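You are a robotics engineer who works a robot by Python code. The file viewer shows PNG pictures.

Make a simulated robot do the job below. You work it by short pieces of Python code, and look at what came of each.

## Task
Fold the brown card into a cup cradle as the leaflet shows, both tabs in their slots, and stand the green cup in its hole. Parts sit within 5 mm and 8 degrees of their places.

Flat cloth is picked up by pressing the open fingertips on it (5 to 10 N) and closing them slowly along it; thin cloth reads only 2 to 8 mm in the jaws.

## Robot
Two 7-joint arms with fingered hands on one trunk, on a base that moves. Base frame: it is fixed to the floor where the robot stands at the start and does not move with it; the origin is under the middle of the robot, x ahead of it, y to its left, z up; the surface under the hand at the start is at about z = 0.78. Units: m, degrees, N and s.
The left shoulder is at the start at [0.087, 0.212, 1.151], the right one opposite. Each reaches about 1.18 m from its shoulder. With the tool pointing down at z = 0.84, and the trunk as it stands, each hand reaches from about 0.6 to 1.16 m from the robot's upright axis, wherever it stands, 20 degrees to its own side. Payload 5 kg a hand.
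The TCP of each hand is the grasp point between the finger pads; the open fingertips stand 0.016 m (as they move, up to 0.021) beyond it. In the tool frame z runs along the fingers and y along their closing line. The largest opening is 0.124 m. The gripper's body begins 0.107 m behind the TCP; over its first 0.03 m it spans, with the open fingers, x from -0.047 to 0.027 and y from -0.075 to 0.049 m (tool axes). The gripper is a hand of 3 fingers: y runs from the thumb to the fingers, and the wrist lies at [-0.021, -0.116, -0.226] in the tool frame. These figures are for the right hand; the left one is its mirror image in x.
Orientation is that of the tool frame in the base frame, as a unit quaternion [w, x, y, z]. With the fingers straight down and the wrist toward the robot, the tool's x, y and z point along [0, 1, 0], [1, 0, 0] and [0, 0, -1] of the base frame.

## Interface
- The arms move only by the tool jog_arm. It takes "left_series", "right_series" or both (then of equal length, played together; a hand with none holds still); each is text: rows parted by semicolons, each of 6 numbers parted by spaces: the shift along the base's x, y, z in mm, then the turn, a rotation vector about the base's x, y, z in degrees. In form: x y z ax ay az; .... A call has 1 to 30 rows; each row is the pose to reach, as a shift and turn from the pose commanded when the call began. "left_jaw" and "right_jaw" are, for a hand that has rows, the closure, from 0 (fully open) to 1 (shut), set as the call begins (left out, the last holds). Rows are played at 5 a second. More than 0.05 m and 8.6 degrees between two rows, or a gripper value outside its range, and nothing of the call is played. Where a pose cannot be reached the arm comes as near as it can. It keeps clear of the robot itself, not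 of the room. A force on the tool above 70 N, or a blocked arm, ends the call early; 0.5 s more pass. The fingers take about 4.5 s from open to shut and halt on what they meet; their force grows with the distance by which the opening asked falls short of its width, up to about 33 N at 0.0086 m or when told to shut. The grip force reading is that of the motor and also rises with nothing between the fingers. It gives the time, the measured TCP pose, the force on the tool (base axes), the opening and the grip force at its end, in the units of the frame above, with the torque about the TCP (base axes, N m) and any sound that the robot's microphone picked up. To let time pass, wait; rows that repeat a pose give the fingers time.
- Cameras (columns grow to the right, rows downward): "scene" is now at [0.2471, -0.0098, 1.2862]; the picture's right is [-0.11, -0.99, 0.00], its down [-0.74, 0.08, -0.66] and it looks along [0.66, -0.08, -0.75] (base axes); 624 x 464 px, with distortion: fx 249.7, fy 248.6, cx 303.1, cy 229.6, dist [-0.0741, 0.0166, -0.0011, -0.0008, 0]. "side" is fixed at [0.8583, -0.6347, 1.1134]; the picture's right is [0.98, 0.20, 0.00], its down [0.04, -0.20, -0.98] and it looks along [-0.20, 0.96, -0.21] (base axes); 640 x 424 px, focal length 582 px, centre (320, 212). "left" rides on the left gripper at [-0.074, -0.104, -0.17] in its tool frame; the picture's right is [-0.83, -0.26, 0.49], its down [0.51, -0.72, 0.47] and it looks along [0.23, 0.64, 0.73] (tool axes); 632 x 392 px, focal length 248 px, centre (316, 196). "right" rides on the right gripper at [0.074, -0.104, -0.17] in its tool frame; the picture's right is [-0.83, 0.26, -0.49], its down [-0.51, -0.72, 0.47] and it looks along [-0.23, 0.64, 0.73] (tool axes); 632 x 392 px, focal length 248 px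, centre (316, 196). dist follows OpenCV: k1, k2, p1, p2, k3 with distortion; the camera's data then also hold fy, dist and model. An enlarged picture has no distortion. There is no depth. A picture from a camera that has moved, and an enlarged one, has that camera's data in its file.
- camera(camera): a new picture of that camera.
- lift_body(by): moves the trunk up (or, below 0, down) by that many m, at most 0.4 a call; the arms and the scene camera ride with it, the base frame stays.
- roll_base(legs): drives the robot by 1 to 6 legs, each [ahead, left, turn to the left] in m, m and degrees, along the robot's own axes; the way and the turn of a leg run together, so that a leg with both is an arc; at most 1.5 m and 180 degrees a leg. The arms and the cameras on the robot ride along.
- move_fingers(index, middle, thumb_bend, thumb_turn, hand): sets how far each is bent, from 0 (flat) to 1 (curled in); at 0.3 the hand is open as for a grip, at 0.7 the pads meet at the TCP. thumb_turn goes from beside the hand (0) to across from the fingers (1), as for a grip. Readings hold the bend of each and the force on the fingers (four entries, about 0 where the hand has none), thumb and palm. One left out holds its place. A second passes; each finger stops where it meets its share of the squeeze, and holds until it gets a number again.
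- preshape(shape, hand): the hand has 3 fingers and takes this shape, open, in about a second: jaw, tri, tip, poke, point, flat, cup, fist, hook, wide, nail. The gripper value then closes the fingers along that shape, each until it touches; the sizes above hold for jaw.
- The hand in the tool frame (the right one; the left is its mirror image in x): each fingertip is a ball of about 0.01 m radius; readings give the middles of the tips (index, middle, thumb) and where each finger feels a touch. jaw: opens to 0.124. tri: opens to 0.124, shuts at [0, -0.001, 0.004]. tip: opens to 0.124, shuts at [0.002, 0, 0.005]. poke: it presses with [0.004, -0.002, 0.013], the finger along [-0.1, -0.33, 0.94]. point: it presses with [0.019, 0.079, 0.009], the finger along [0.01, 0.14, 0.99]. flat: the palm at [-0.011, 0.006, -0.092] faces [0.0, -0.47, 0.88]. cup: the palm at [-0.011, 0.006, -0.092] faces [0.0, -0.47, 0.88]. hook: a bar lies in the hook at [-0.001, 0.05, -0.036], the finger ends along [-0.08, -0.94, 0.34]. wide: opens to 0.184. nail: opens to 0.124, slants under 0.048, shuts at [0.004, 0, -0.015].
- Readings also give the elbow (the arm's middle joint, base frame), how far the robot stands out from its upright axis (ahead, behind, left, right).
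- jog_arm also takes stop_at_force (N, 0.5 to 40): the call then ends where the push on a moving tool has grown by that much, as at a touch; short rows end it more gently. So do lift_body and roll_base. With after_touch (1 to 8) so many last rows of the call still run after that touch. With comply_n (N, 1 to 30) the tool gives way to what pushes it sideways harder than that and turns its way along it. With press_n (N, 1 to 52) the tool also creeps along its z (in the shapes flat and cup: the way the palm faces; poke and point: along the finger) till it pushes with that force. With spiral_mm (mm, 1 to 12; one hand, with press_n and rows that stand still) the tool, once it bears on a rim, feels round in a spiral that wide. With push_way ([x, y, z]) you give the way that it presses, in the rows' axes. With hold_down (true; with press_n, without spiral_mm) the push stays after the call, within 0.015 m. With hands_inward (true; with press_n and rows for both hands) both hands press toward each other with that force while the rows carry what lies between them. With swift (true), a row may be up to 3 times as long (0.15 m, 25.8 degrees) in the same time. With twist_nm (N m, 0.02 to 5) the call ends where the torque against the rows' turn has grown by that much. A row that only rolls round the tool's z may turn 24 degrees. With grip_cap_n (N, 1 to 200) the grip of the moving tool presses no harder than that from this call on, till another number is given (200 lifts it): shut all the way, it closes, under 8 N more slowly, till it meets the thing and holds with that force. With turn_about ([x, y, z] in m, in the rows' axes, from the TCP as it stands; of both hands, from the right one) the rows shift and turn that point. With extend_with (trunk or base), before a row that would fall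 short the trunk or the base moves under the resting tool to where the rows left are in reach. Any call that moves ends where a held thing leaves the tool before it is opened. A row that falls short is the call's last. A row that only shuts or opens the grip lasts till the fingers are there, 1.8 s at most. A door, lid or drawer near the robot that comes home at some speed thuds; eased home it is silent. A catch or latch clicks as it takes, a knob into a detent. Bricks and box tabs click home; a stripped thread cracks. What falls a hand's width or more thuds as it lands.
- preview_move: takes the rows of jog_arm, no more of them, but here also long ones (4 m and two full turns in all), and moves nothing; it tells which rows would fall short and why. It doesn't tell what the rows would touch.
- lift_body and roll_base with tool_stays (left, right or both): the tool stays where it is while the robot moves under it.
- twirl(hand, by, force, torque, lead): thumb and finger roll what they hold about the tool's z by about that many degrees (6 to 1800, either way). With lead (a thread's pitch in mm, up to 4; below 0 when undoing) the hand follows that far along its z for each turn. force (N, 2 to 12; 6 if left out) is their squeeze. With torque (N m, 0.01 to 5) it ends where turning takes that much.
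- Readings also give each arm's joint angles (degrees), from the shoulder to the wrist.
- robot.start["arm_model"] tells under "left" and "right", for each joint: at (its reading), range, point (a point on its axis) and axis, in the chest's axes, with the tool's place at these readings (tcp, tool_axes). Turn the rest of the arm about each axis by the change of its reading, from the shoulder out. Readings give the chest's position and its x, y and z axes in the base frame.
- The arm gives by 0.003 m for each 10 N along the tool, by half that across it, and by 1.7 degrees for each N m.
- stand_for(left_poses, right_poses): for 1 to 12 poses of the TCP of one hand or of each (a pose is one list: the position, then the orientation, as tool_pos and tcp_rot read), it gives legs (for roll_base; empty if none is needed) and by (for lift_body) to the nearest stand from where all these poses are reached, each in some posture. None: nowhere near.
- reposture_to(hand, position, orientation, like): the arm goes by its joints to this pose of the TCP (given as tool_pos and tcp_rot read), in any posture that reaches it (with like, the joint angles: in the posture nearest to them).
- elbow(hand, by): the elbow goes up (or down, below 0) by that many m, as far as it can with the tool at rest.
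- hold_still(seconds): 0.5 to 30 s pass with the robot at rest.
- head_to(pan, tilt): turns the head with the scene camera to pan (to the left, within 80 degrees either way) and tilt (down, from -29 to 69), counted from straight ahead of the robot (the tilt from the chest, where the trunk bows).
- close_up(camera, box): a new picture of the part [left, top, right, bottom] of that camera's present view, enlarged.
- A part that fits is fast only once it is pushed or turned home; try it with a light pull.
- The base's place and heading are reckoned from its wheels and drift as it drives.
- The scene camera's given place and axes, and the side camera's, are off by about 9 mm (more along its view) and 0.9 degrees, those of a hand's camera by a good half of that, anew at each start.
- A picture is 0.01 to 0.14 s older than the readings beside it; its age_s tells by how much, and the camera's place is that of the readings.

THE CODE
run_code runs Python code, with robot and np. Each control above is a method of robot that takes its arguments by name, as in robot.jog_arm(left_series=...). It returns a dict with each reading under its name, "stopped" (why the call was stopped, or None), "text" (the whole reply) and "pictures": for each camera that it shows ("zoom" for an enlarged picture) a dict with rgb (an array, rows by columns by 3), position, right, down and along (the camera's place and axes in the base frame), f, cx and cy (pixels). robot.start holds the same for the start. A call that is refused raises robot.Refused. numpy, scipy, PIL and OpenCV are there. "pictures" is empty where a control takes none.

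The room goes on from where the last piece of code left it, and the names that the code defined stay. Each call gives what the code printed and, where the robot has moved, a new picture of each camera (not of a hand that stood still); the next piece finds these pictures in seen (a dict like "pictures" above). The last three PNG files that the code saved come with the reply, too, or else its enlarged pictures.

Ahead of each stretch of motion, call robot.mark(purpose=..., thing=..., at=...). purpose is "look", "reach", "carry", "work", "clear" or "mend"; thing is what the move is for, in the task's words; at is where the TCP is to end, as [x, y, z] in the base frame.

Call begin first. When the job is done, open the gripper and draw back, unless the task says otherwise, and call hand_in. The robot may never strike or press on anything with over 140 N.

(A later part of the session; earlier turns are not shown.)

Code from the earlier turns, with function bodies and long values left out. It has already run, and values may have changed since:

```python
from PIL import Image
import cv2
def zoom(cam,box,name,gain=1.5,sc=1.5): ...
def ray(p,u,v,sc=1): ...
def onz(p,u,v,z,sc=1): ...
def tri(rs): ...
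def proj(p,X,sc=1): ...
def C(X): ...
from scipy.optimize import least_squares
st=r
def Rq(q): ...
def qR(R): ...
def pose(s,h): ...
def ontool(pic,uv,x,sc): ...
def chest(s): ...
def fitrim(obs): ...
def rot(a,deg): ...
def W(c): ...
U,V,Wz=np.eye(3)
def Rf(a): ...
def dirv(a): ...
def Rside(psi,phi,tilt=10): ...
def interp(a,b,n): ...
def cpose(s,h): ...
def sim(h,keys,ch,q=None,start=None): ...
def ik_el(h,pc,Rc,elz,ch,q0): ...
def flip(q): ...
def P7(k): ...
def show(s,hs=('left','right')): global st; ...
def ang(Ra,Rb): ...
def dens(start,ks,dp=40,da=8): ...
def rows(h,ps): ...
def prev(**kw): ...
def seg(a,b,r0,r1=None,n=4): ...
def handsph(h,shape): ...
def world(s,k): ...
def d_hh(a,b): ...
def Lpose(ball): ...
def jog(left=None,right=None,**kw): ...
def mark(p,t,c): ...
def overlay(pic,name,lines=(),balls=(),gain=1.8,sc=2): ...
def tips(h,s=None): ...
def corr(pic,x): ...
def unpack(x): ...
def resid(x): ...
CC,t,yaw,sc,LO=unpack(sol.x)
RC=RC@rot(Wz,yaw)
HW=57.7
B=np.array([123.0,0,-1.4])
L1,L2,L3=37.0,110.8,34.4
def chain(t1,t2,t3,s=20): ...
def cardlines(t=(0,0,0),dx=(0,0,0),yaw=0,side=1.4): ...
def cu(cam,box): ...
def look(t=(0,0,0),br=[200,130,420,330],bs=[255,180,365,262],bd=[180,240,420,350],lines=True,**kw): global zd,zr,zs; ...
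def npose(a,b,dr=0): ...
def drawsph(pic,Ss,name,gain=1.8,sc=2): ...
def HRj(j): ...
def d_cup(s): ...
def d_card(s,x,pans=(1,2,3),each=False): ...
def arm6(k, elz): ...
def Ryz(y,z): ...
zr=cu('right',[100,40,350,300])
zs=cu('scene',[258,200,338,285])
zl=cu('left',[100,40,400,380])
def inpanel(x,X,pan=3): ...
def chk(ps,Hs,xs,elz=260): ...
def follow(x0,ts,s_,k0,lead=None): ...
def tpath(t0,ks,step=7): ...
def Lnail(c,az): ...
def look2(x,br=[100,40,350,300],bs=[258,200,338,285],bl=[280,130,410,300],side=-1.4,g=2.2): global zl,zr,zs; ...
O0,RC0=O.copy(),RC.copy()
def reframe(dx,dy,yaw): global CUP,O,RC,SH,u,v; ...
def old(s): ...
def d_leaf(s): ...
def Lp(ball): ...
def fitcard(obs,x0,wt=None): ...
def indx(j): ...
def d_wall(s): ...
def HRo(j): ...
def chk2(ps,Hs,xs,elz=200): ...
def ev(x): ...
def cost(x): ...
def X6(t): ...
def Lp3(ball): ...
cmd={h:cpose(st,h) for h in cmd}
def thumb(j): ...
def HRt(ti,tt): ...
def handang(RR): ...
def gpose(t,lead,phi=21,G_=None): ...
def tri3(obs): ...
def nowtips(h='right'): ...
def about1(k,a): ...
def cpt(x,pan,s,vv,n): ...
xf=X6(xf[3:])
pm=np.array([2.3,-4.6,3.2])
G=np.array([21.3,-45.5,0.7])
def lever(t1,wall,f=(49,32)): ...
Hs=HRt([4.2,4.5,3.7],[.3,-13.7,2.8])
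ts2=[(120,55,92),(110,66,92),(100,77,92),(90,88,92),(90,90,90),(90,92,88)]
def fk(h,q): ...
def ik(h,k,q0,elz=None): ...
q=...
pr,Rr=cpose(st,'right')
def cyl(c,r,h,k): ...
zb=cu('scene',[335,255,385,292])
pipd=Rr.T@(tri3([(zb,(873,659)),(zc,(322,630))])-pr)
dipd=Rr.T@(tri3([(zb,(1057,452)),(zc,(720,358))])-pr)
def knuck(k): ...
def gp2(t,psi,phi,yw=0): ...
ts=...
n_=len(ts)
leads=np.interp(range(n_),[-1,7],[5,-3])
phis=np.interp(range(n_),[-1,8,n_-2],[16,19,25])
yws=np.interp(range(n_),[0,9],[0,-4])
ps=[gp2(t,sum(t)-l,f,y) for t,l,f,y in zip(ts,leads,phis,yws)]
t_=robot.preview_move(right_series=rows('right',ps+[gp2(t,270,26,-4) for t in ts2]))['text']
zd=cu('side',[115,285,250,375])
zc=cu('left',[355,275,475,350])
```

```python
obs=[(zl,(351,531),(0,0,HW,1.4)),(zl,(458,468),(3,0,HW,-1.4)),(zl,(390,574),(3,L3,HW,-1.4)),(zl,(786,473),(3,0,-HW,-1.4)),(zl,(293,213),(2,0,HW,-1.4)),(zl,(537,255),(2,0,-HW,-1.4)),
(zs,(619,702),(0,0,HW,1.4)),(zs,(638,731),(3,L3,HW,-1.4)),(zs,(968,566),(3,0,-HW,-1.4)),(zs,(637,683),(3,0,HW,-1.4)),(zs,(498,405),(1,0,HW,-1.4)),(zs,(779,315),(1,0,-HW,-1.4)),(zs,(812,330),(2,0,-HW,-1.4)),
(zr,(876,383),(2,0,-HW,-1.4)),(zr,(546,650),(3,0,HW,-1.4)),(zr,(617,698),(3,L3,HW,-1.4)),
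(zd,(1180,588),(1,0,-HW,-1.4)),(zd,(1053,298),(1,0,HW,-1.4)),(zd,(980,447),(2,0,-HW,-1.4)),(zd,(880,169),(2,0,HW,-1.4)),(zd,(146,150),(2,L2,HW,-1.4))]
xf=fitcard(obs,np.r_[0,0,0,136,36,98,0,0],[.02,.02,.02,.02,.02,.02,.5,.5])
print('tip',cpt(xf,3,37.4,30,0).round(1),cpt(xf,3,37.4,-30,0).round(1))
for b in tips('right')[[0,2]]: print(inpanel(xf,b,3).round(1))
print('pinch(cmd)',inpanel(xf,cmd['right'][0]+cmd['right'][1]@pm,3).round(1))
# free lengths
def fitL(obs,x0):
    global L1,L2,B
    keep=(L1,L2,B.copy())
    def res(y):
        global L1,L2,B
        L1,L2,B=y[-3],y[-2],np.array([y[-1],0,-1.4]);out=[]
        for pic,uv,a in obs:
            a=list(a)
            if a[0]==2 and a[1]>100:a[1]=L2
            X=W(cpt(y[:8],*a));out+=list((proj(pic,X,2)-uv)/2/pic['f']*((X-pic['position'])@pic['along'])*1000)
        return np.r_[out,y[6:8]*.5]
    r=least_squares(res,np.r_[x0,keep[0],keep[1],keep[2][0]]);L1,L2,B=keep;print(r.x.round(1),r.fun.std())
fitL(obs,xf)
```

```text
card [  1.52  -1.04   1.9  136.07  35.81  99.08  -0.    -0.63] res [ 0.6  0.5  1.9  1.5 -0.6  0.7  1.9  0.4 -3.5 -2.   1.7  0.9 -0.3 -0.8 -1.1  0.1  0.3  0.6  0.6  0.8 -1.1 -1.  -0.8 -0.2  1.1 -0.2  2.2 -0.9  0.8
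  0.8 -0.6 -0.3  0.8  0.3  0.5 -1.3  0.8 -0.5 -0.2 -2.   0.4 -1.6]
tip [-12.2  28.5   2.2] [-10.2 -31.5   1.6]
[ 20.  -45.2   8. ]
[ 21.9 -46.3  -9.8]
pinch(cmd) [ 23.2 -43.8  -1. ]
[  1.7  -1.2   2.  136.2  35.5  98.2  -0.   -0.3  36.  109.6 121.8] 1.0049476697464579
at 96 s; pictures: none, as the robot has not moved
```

```python
reframe(*xf[:3]);xf=X6(xf[3:6]);p0,R0=cmd['right'];print(p0.round(1),handang(R0))
Rg=gp2((90,90,90),269,25,-6)[1];print(round(ang(R0,Rg),1))
P0=p0+R0@pm
def kk(du,dv,dw,f=1): 
    R_=interp((p0,R0),(p0,Rg),100)[max(0,int(f*100)-1)][1];return (P0+[du,dv,dw]-R_@pm,R_)
ps=[kk(2,.2,.2,.15),kk(4.5,.4,.6,.3),kk(7.5,.6,1.2,.45),kk(11,.8,1.5,.6),kk(14.5,1,1.5,.8),kk(18,1.2,1.5,1)]
t_=robot.preview_move(right_series=rows('right',ps))['text'];print(t_)
def look3(x):
    global zd
    look2(x,br=[190,130,370,300], bs=[275,240,375,320], bl=[300,180,520,350])
    zd=cu('side',[115,285,250,375]);overlay(zd,'a.png',cardlines(x[3:6],(x[0],x[1],0),x[2],-1.4) if x is not None else [],[],2.5)
if t_.startswith('every'):
    mark('work','brown card',ps[-1][0])
    s=jog(right=ps,stop_at_force=9)
    look3(X6((102,74,94)))
```

```text
[ -9.8 -48.3  14.8] (np.float64(269.0), np.float64(24.9), np.float64(-5.9))
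0.1
every row is in reach
right fingertips at the last pose, as now bent (base frame): [[0.494, 0.002, 0.801], [0.519, -0.069, 0.817], [0.479, -0.007, 0.799]]
t 97.8 stopped: None
  > right joints allow a turn about the tool's z of: [0.0, 0.0]
left tcp [48.9 53.9  8.3] F [ 1.2  4.1 10.1] T [-0.06  0.08 -0.02] open 0.0 grip 0.0 poke [0.74, 0.93, 1.0, 1.0] ff [10.7, 0.1, 0.0, 0.0, 0.1, 0.1]
   q [12.1, 14.0, -25.1, 127.0, 11.8, -32.9, 54.7] elbow [-429.  526.  -11.]
   tips tool [[-6.0, -8.7, -0.3], [12.9, -5.3, -57.3], [-7.8, -4.8, -49.3]] card [[39.4, 50.6, 11.7], [37.6, 109.2, 25.3], [36.0, 91.6, 38.7]]
    left_still pressing with 10
    left_touch [[0.0015, -0.0093, 0.0102], None, None]
right tcp [  8.3 -50.8  17.7] F [-1.6 -4.5  0.3] T [ 0.12  0.07 -0.03] open 0.0034 grip 20.0 tip [0.71, 1.0, 0.67, 1.0] ff [17.2, 0.1, 0.0, 0.1, 16.7, 0.0]
   q [9.4, 53.9, -9.6, 120.2, -77.9, 28.3, -167.9] elbow [-545. -372.  162.]
   tips tool [[4.0, 3.5, 3.8], [-13.4, -3.0, -71.2], [0.5, -13.0, 3.4]] card [[12.3, -46.0, 19.7], [-1.6, -120.4, 35.4], [-4.4, -46.2, 16.9]]
    right_touch [[0.0032, -0.0035, 0.0027], None, [0.0003, -0.0053, 0.003]]
    right joints allow a turn about the tool's z of [0.0, 0.0]
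at 98 s; pictures: scene, right, side, b.png, c.png, a.png
```

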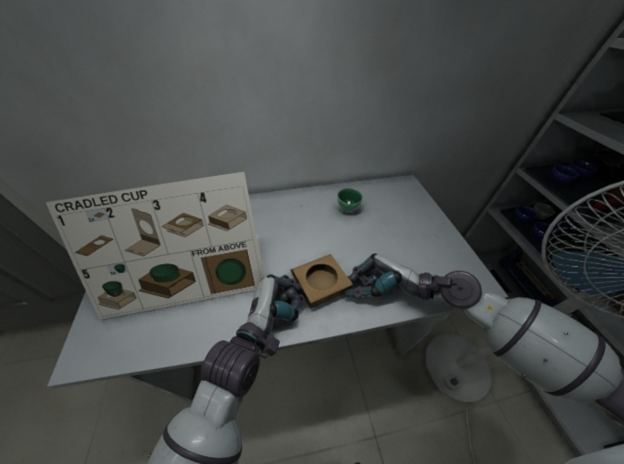

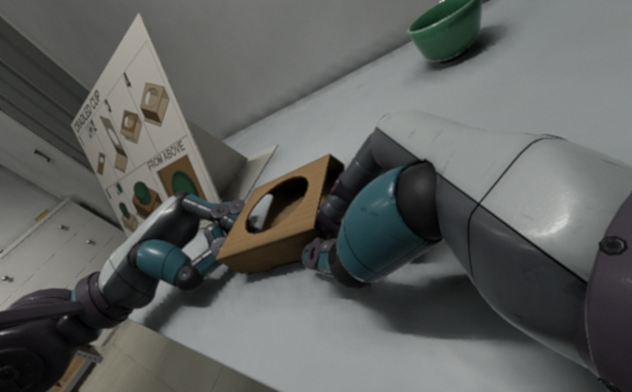

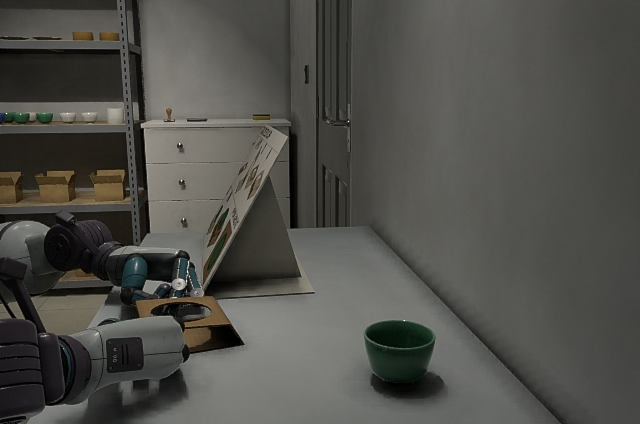

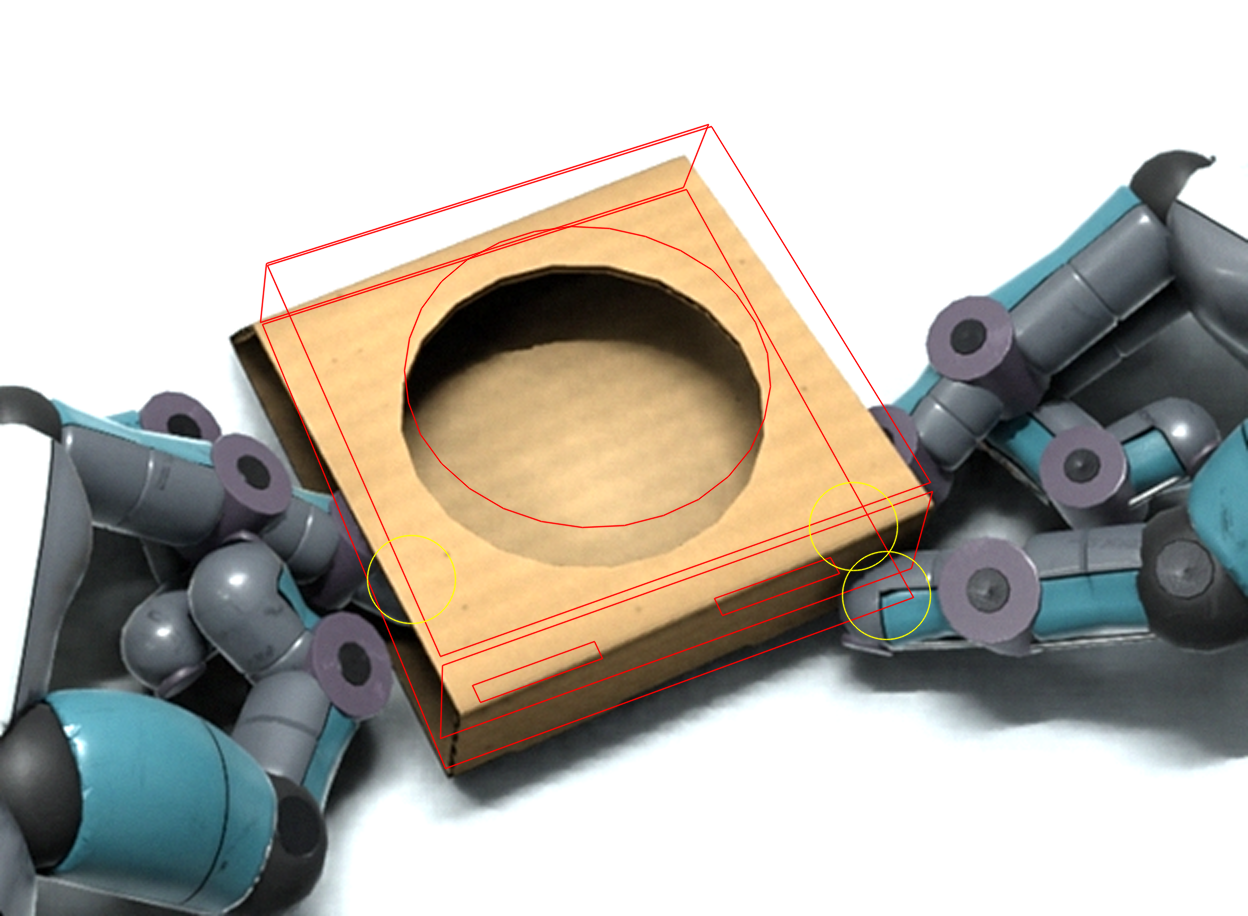

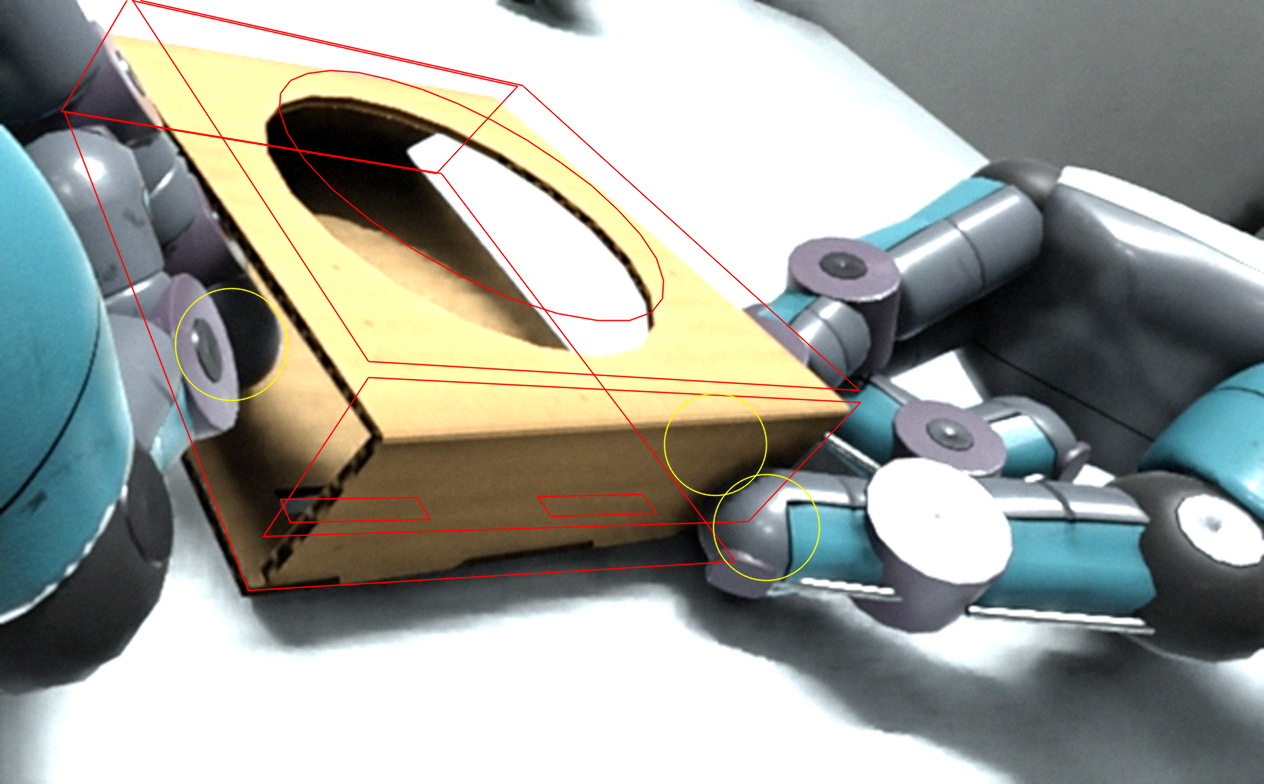

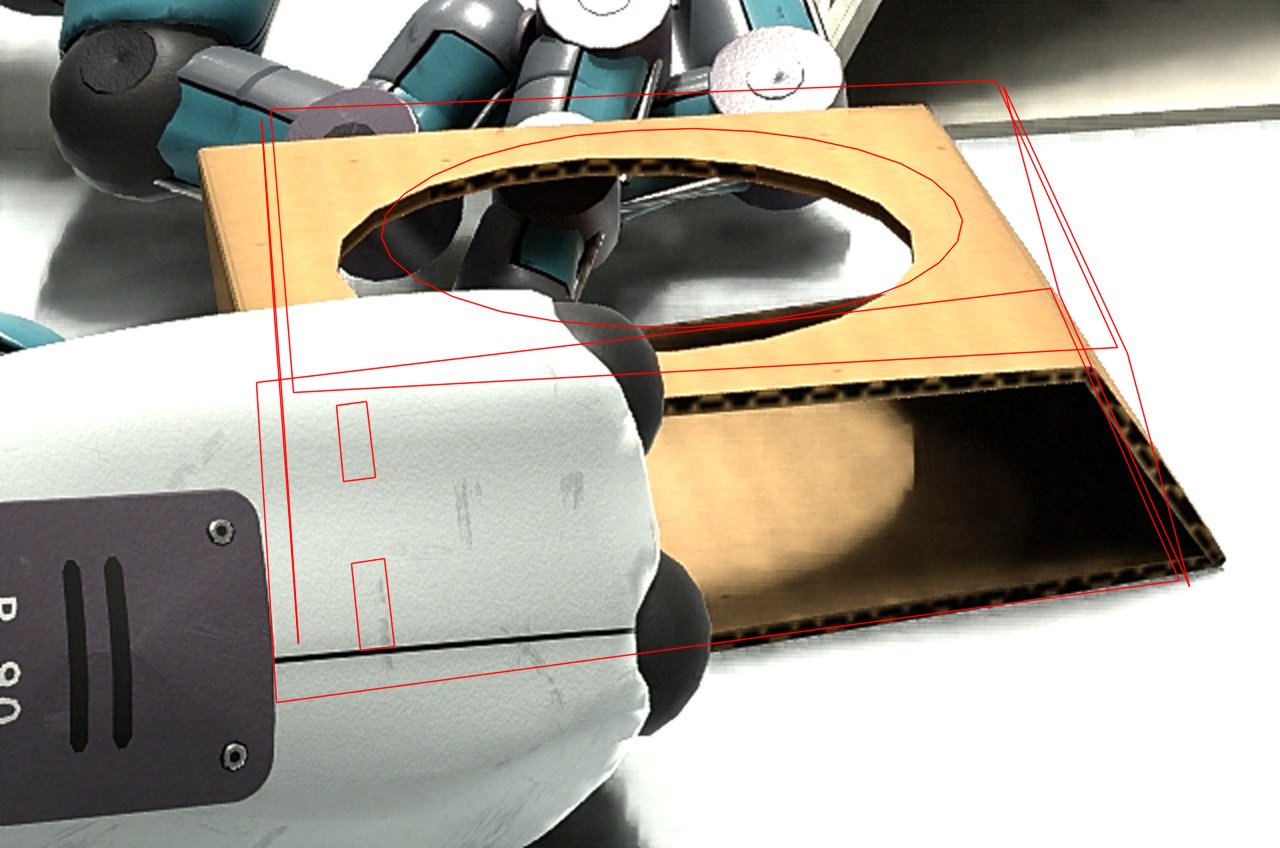

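```python
obs=[(zl,(247,589),(0,0,HW,1.4)),(zl,(384,443),(3,0,HW,-1.4)),(zl,(271,582),(3,L3,HW,-1.4)),(zl,(852,411),(3,0,-HW,-1.4)),(zl,(113,36),(2,0,HW,-1.4)),(zl,(491,97),(2,0,-HW,-1.4)),
(zs,(449,774),(0,0,HW,1.4)),(zs,(935,505),(3,0,-HW,-1.4)),(zs,(462,716),(3,0,HW,-1.4)),(zs,(230,335),(1,0,HW,-1.4)),(zs,(254,324),(2,0,HW,-1.4)),(zs,(685,157),(2,0,-HW,-1.4)),
(zd,(1225,557),(1,0,-HW,-1.4)),(zd,(1093,365),(2,0,-HW,-1.4)),(zd,(921,104),(2,0,HW,-1.4)),(zd,(206,148),(2,L2,HW,-1.4))]
xf=fitcard(obs,np.r_[0,0,0,116,60,98,0,0],[.02,.02,.02,.02,.02,.02,.5,.5]);fitL(obs,xf)
xb=np.r_[0,0,0,xf[3:6]];print('tip in base frame',cpt(xb,3,37.4,30,0).round(1))
for b in tips('right')[[0,2]]: print(inpanel(xf,b,3).round(1))
print('left ball',inpanel(xf,tips('left')[0],0).round(1))
zc=cu('left',[335,275,415,325]);overlay(zc,'c.png',[],[],6)
z=cu('right',[215,235,315,295]);overlay(z,'a.png',[],[],6)
```

```text
card [  4.09   0.05   4.25 118.78  56.66 101.94   0.    -0.46] res [ 0.3  0.3  1.7  1.1  0.1 -0.1  0.7  2.1 -1.5 -0.8  1.   0.5 -0.7 -1.3  0.2  0.1  0.5 -0.7 -0.9 -0.2 -0.3 -1.3 -0.2 -1.2  0.9 -0.2  0.3 -0.8  0.3
 -1.5 -0.6 -2. ]
[  3.6  -0.3   4.2 119.   56.4 101.1  -0.   -0.1  35.9 109.4 122.8] 0.6983406137002162
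tip in base frame [-0.5 30.   2.7]
[ 20.4 -46.4   7.5]
[ 21.1 -45.3  -9.4]
left ball [39.  48.  13.2]
at 98 s; pictures: c.png, a.png
```

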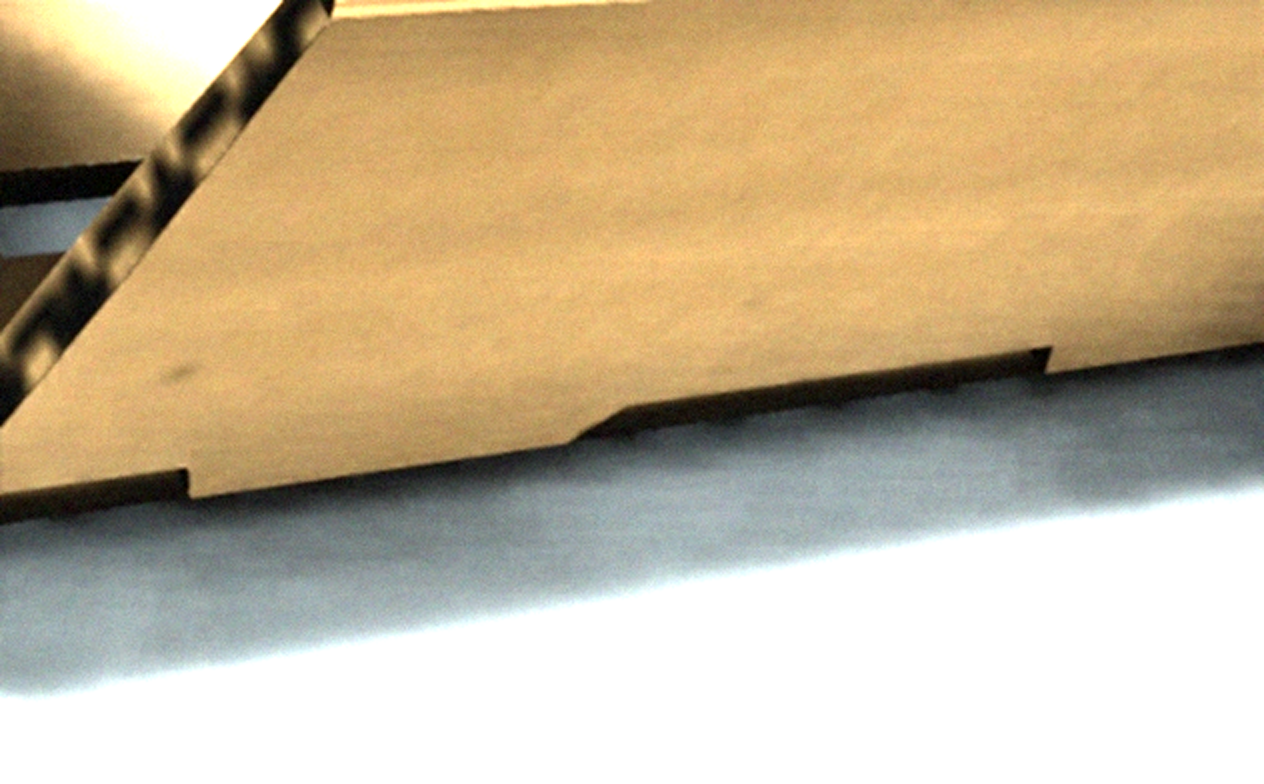

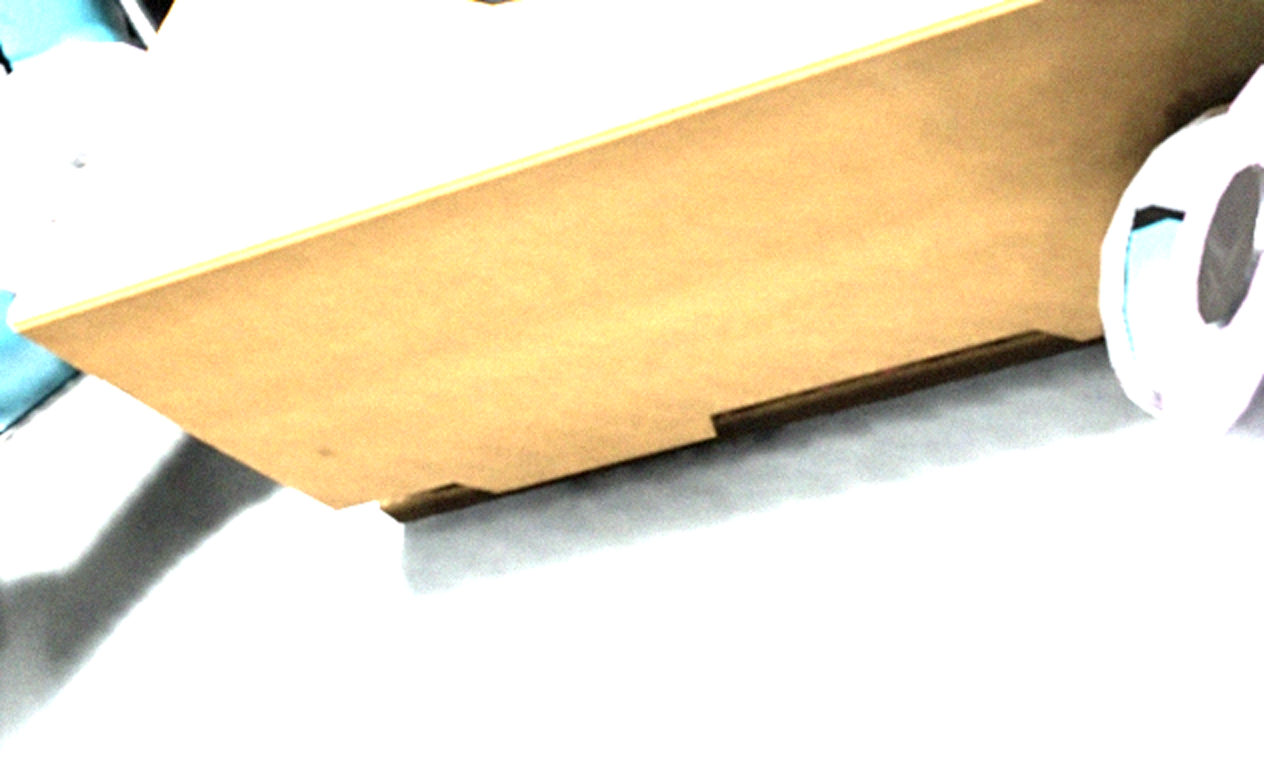

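```python
def around(cam,X,w_=44):
    pic=corr(robot.camera(camera=cam)['pictures'][cam],CC[cam]);c=proj(pic,W(X),1);h_=w_*pic['rgb'].shape[0]/pic['rgb'].shape[1]
    return cu(cam,[int(c[0]-w_/2),int(c[1]-h_/2),int(c[0]+w_/2),int(c[1]+h_/2)])
def gam(pic,name,g=.5,gain=3):
    im=255*np.clip(pic['rgb']/255*gain,0,1)**g;Image.fromarray(cv2.resize(im.astype(np.uint8),None,fx=2,fy=2,interpolation=cv2.INTER_CUBIC)).save(name)
X_=cpt(xf,0,3,50,1.4)
za=around('right',X_,32);gam(za,'a.png',.6,3.5)
zc=around('left',X_,50);gam(zc,'c.png',.6,3.5)
```

```text
at 98 s; pictures: a.png, c.png
```

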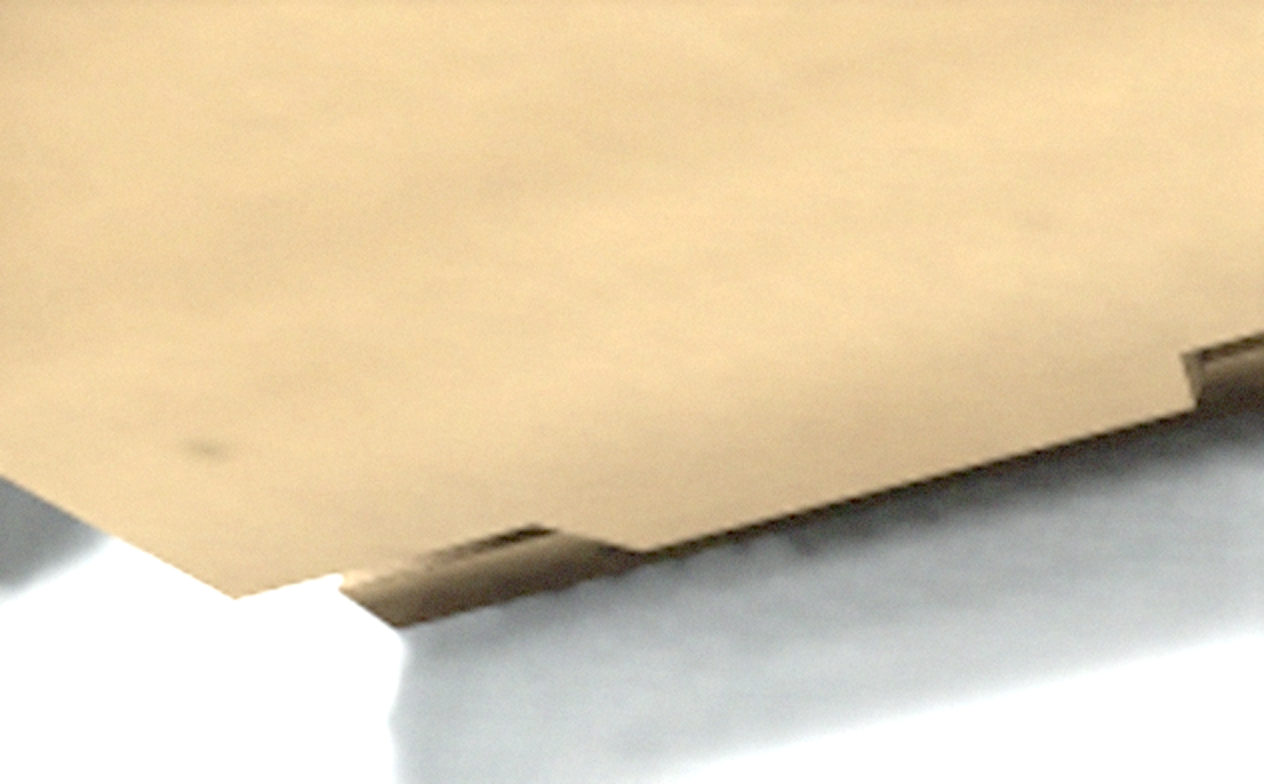

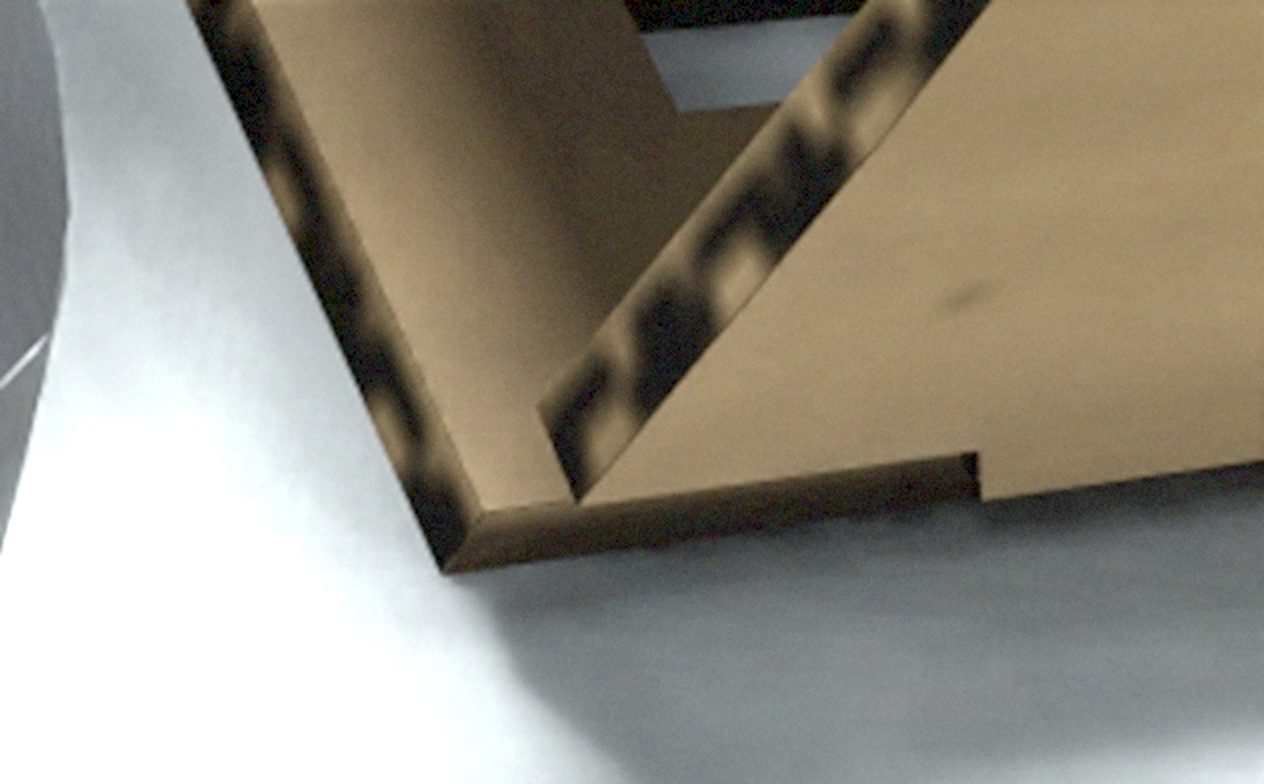

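```python
reframe(*xf[:3]);xf=X6(xf[3:6])
bc=tri3([(za,(340,588)),(zc,(483,512))]);bb=tri3([(za,(398,628)),(zc,(443,574))]);wc=tri3([(za,(237,599)),(zc,(578,502))]);t0_=tri3([(za,(533,523)),(zc,(977,451))]);t1_=tri3([(za,(645,551)),(zc,(982,499))])
print('base corner',bc.round(1))
for n_,x in(('base bottom',bb),('wall corner',wc),('tab root',t0_),('tab tip',t1_)): print(n_,(x-bc).round(2))
print('left F',(RC.T@st['left_force']).round(1),'right F',(RC.T@st['right_force']).round(1),'T',(RC.T@st['right_ft_torque']).round(2),handang(cmd['right'][1]),tips('left')[0].round(1),tips('right').round(1))
print('yaw from old',np.degrees(np.arctan2(*(RC0.T@RC)[[1,0],0])))
```

```text
res [array([ -1., -21.]), array([ 1., 28.])]
res [array([ -1., -22.]), array([ 1., 29.])]
res [array([ -1., -22.]), array([ 1., 30.])]
res [array([ -1., -23.]), array([ 2., 29.])]
res [array([ -2., -26.]), array([ 2., 32.])]
base corner [-2.  60.1  3.1]
base bottom [-0.03 -0.06 -2.75]
wall corner [-2.33  0.03  3.78]
tab root [ -2.43 -13.67   3.64]
tab tip [ -2.2  -15.77   0.63]
left F [ 1.5  4.  10.1] right F [-2.  -4.3  0.3] T [ 0.13  0.06 -0.03] (np.float64(269.0), np.float64(24.8), np.float64(-10.3)) [39.  47.8 11.7] [[   4.8  -46.6   19.7]
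 [ -14.6 -119.7   35.4]
 [ -11.8  -45.5   16.9]]
yaw from old 14.827770435068265
at 98 s; pictures: none, as the robot has not moved
```

```python
p0,R0=cmd['right'];P0=p0+R0@pm
def kk(du,dv,dw,yw=0):
    R_=cv2.Rodrigues(Wz*np.radians(yw))[0]@R0;return (P0+[du,dv,dw]-R_@pm,R_)
fs=np.linspace(0,1,15)[1:];gs=fs*(1.25-.25*fs)
ps=[kk(10*g,3.5*g,min(1,4*f),-3*g) for f,g in zip(fs,gs)]
t_=robot.preview_move(right_series=rows('right',ps))['text'];print(t_)
if t_.startswith('every'):
    cmd['left']=cpose(st,'left')
    mark('work','brown card',cmd['left'][0])
    s=jog(left=[cmd['left']]*2,press_n=14,push_way=[0,0,-1],hold_down=True)
    if s['left_bend'][0]<.76 and s['left_force'][2]>9:
        mark('work','brown card',ps[-1][0])
        s=jog(right=ps,stop_at_force=10)
    look3(X6((96,83,98)))
```

```text
every row is in reach
right fingertips at the last pose, as now bent (base frame): [[0.5, 0.01, 0.802], [0.522, -0.062, 0.818], [0.486, 0.002, 0.799]]
t 98.7 stopped: None
  > left joints allow a turn about the tool's z of: [290.0, -20.0]
left tcp [49.  50.4  8.1] F [ 1.8  1.9 12.4] T [-0.11  0.14  0.02] open 0.0 grip 0.1 poke [0.74, 0.93, 1.0, 1.0] ff [14.0, 0.1, 0.1, 0.0, 0.0, 0.0]
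   q [12.0, 14.0, -25.1, 126.9, 11.8, -32.7, 54.7] elbow [-393.  556.  -11.]
   tips tool [[-6.3, -9.2, -0.6], [12.9, -5.3, -57.3], [-7.9, -4.6, -50.4]] card [[38.8, 48.0, 11.8], [41.9, 106.4, 24.9], [39.1, 89.9, 39.1]]
    left_mean force [0.52, 2.79, 11.73]
    left_still pressing with 14
    left_touch [[0.0017, -0.0088, 0.0088], None, None]
    left joints allow a turn about the tool's z of [290.0, -20.0]
right tcp [  1.  -50.9  17.2] F [-1.3 -6.   0.5] T [0.13 0.05 0.03] open 0.0034 grip 19.5 tip [0.71, 1.0, 0.67, 1.0] ff [17.0, 0.1, 0.1, 0.0, 16.7, 0.0]
   q [9.5, 53.8, -9.7, 120.1, -78.0, 28.3, -167.8] elbow [-575. -330.  162.]
   tips tool [[4.0, 3.5, 3.8], [-13.4, -3.0, -71.2], [0.5, -13.0, 3.4]] card [[5.4, -46.5, 19.2], [-14.0, -119.6, 35.1], [-11.2, -45.4, 16.4]]
    right_mean force [0.8, -4.31, 0.05]
    right_touch [[0.0039, -0.003, 0.0032], None, [0.0016, -0.0061, 0.0028]]
t 101.8 stopped: None
  > right joints allow a turn about the tool's z of: [0.0, 0.0]
left tcp [48.8 50.8  8.2] F [ 2.7  4.3 13.5] T [-0.11  0.07 -0.01] open 0.0 grip 0.0 poke [0.74, 0.93, 1.0, 1.0] ff [12.7, 0.1, 0.1, 0.0, 0.0, 0.0]
   q [12.1, 14.1, -25.1, 127.0, 11.9, -32.8, 54.6] elbow [-392.  558.  -10.]
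   tips tool [[-6.3, -9.2, -0.6], [12.9, -5.3, -57.3], [-7.9, -4.6, -50.4]] card [[38.6, 48.4, 11.9], [41.8, 106.9, 25.1], [38.9, 90.4, 39.2]]
    left_still pressing with 14
    left_touch [[0.0013, -0.0086, 0.0088], None, None]
right tcp [ 10.5 -49.1  19.2] F [-1.5 -7.3  0.8] T [0.1  0.   0.08] open 0.0039 grip 19.9 tip [0.71, 1.0, 0.67, 1.0] ff [16.8, 0.0, 0.0, 0.1, 18.3, 0.1]
   q [10.1, 54.2, -11.1, 120.8, -81.9, 24.9, -163.1] elbow [-574. -334.  165.]
   tips tool [[4.0, 3.5, 3.8], [-13.4, -3.0, -71.2], [-0.8, -12.5, 2.5]] card [[15.0, -44.9, 21.2], [-7.6, -117.0, 37.0], [-1.3, -44.5, 17.6]]
    right_touch [[0.0032, -0.0027, 0.0032], None, [0.0012, -0.006, 0.0037]]
    right joints allow a turn about the tool's z of [0.0, 0.0]
at 102 s; pictures: scene, right, side, b.png, c.png, a.png
```

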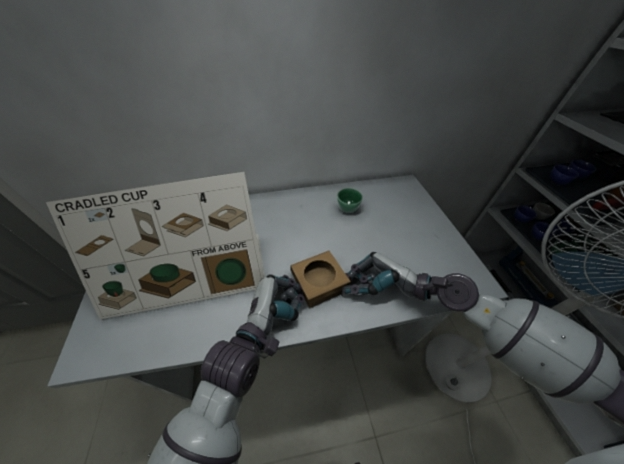

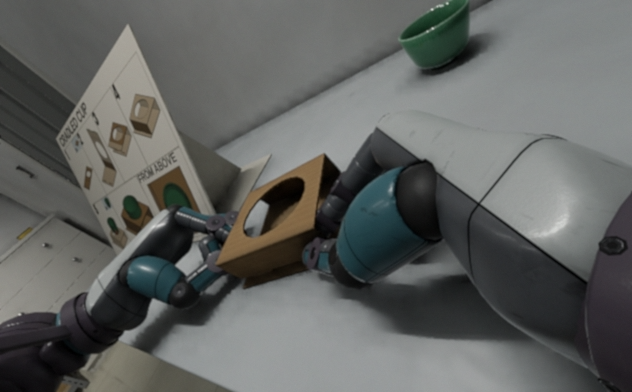

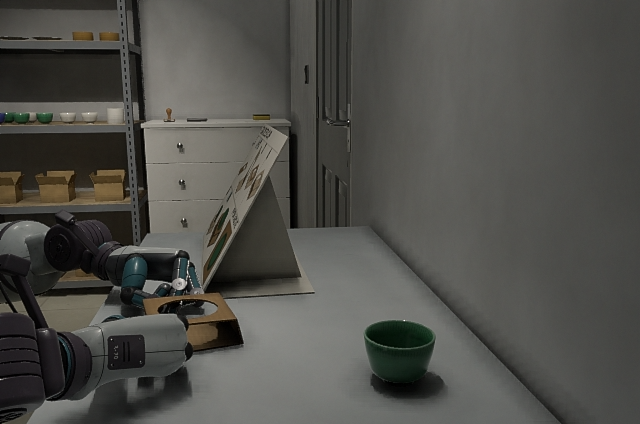

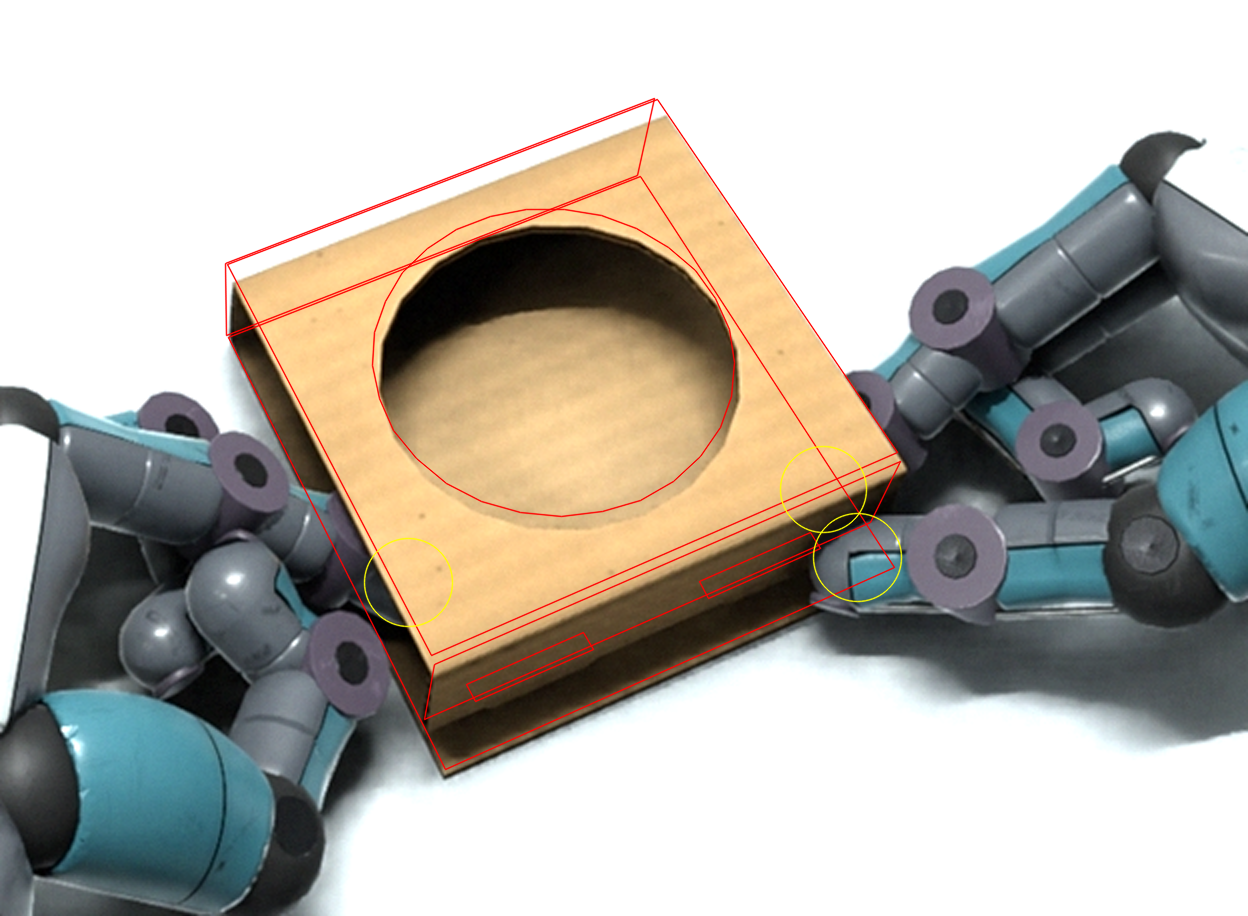

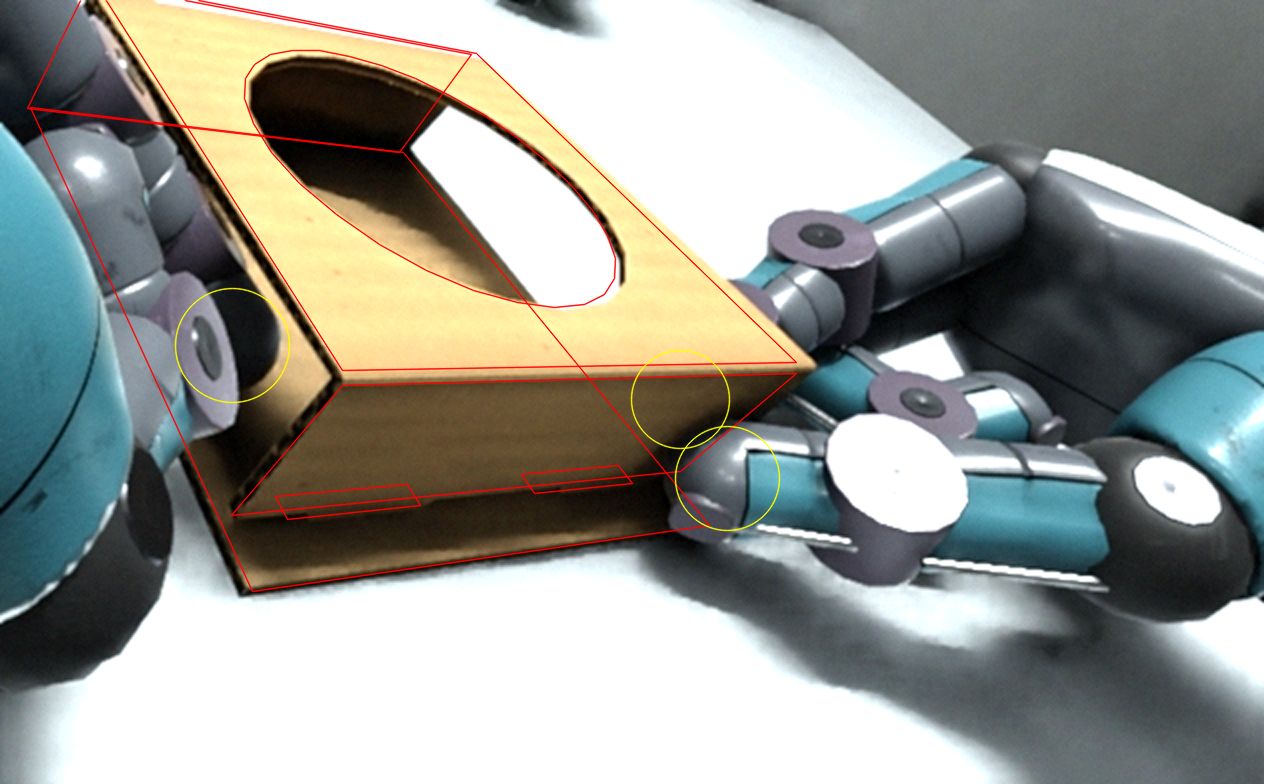

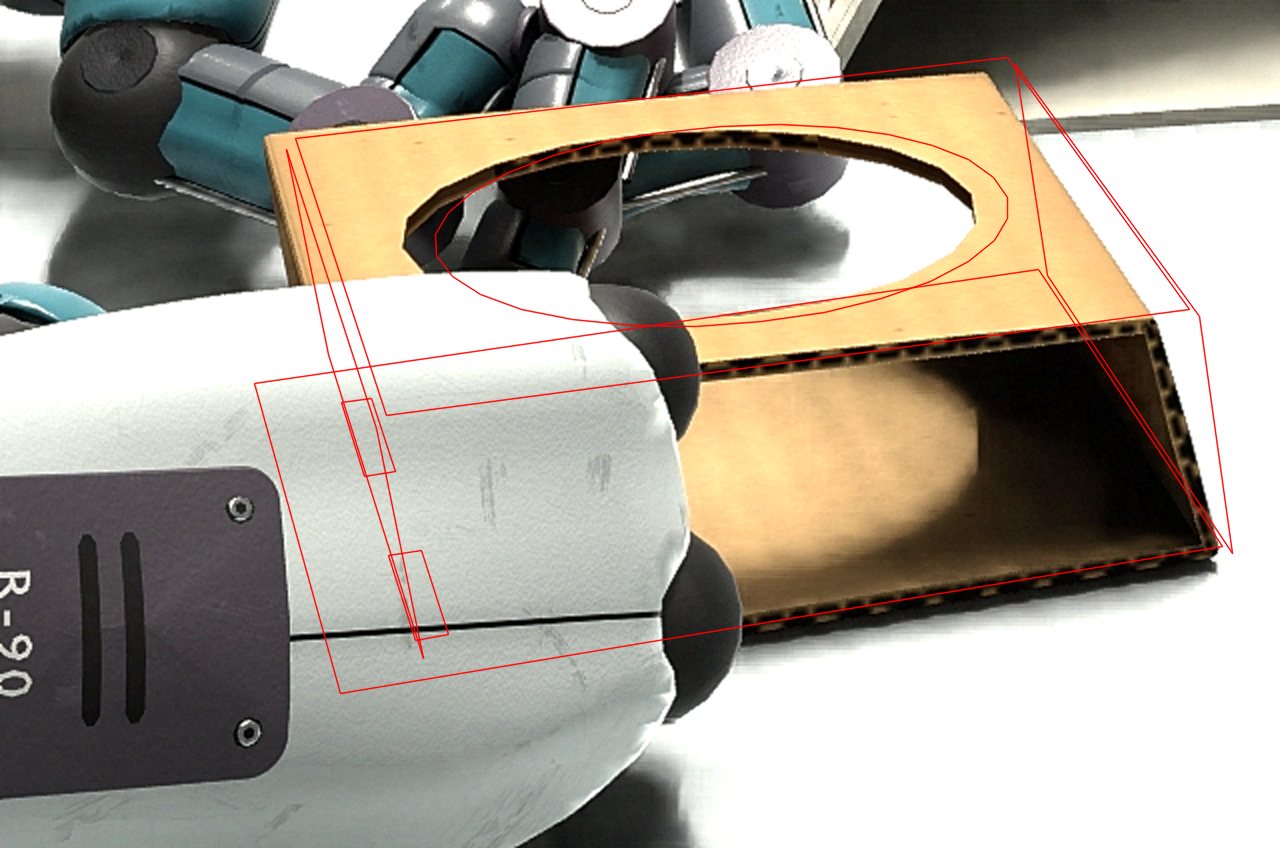

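```python
X_=np.array([9,45,0.])
za=around('right',X_,44);gam(za,'a.png',.6,4.5)
zc=around('left',X_,64);gam(zc,'c.png',.6,4.5)
z=around('left',np.array([12,-25,0.]),56);gam(z,'b.png',.6,5)
```

```text
at 102 s; pictures: a.png, c.png, b.png
```

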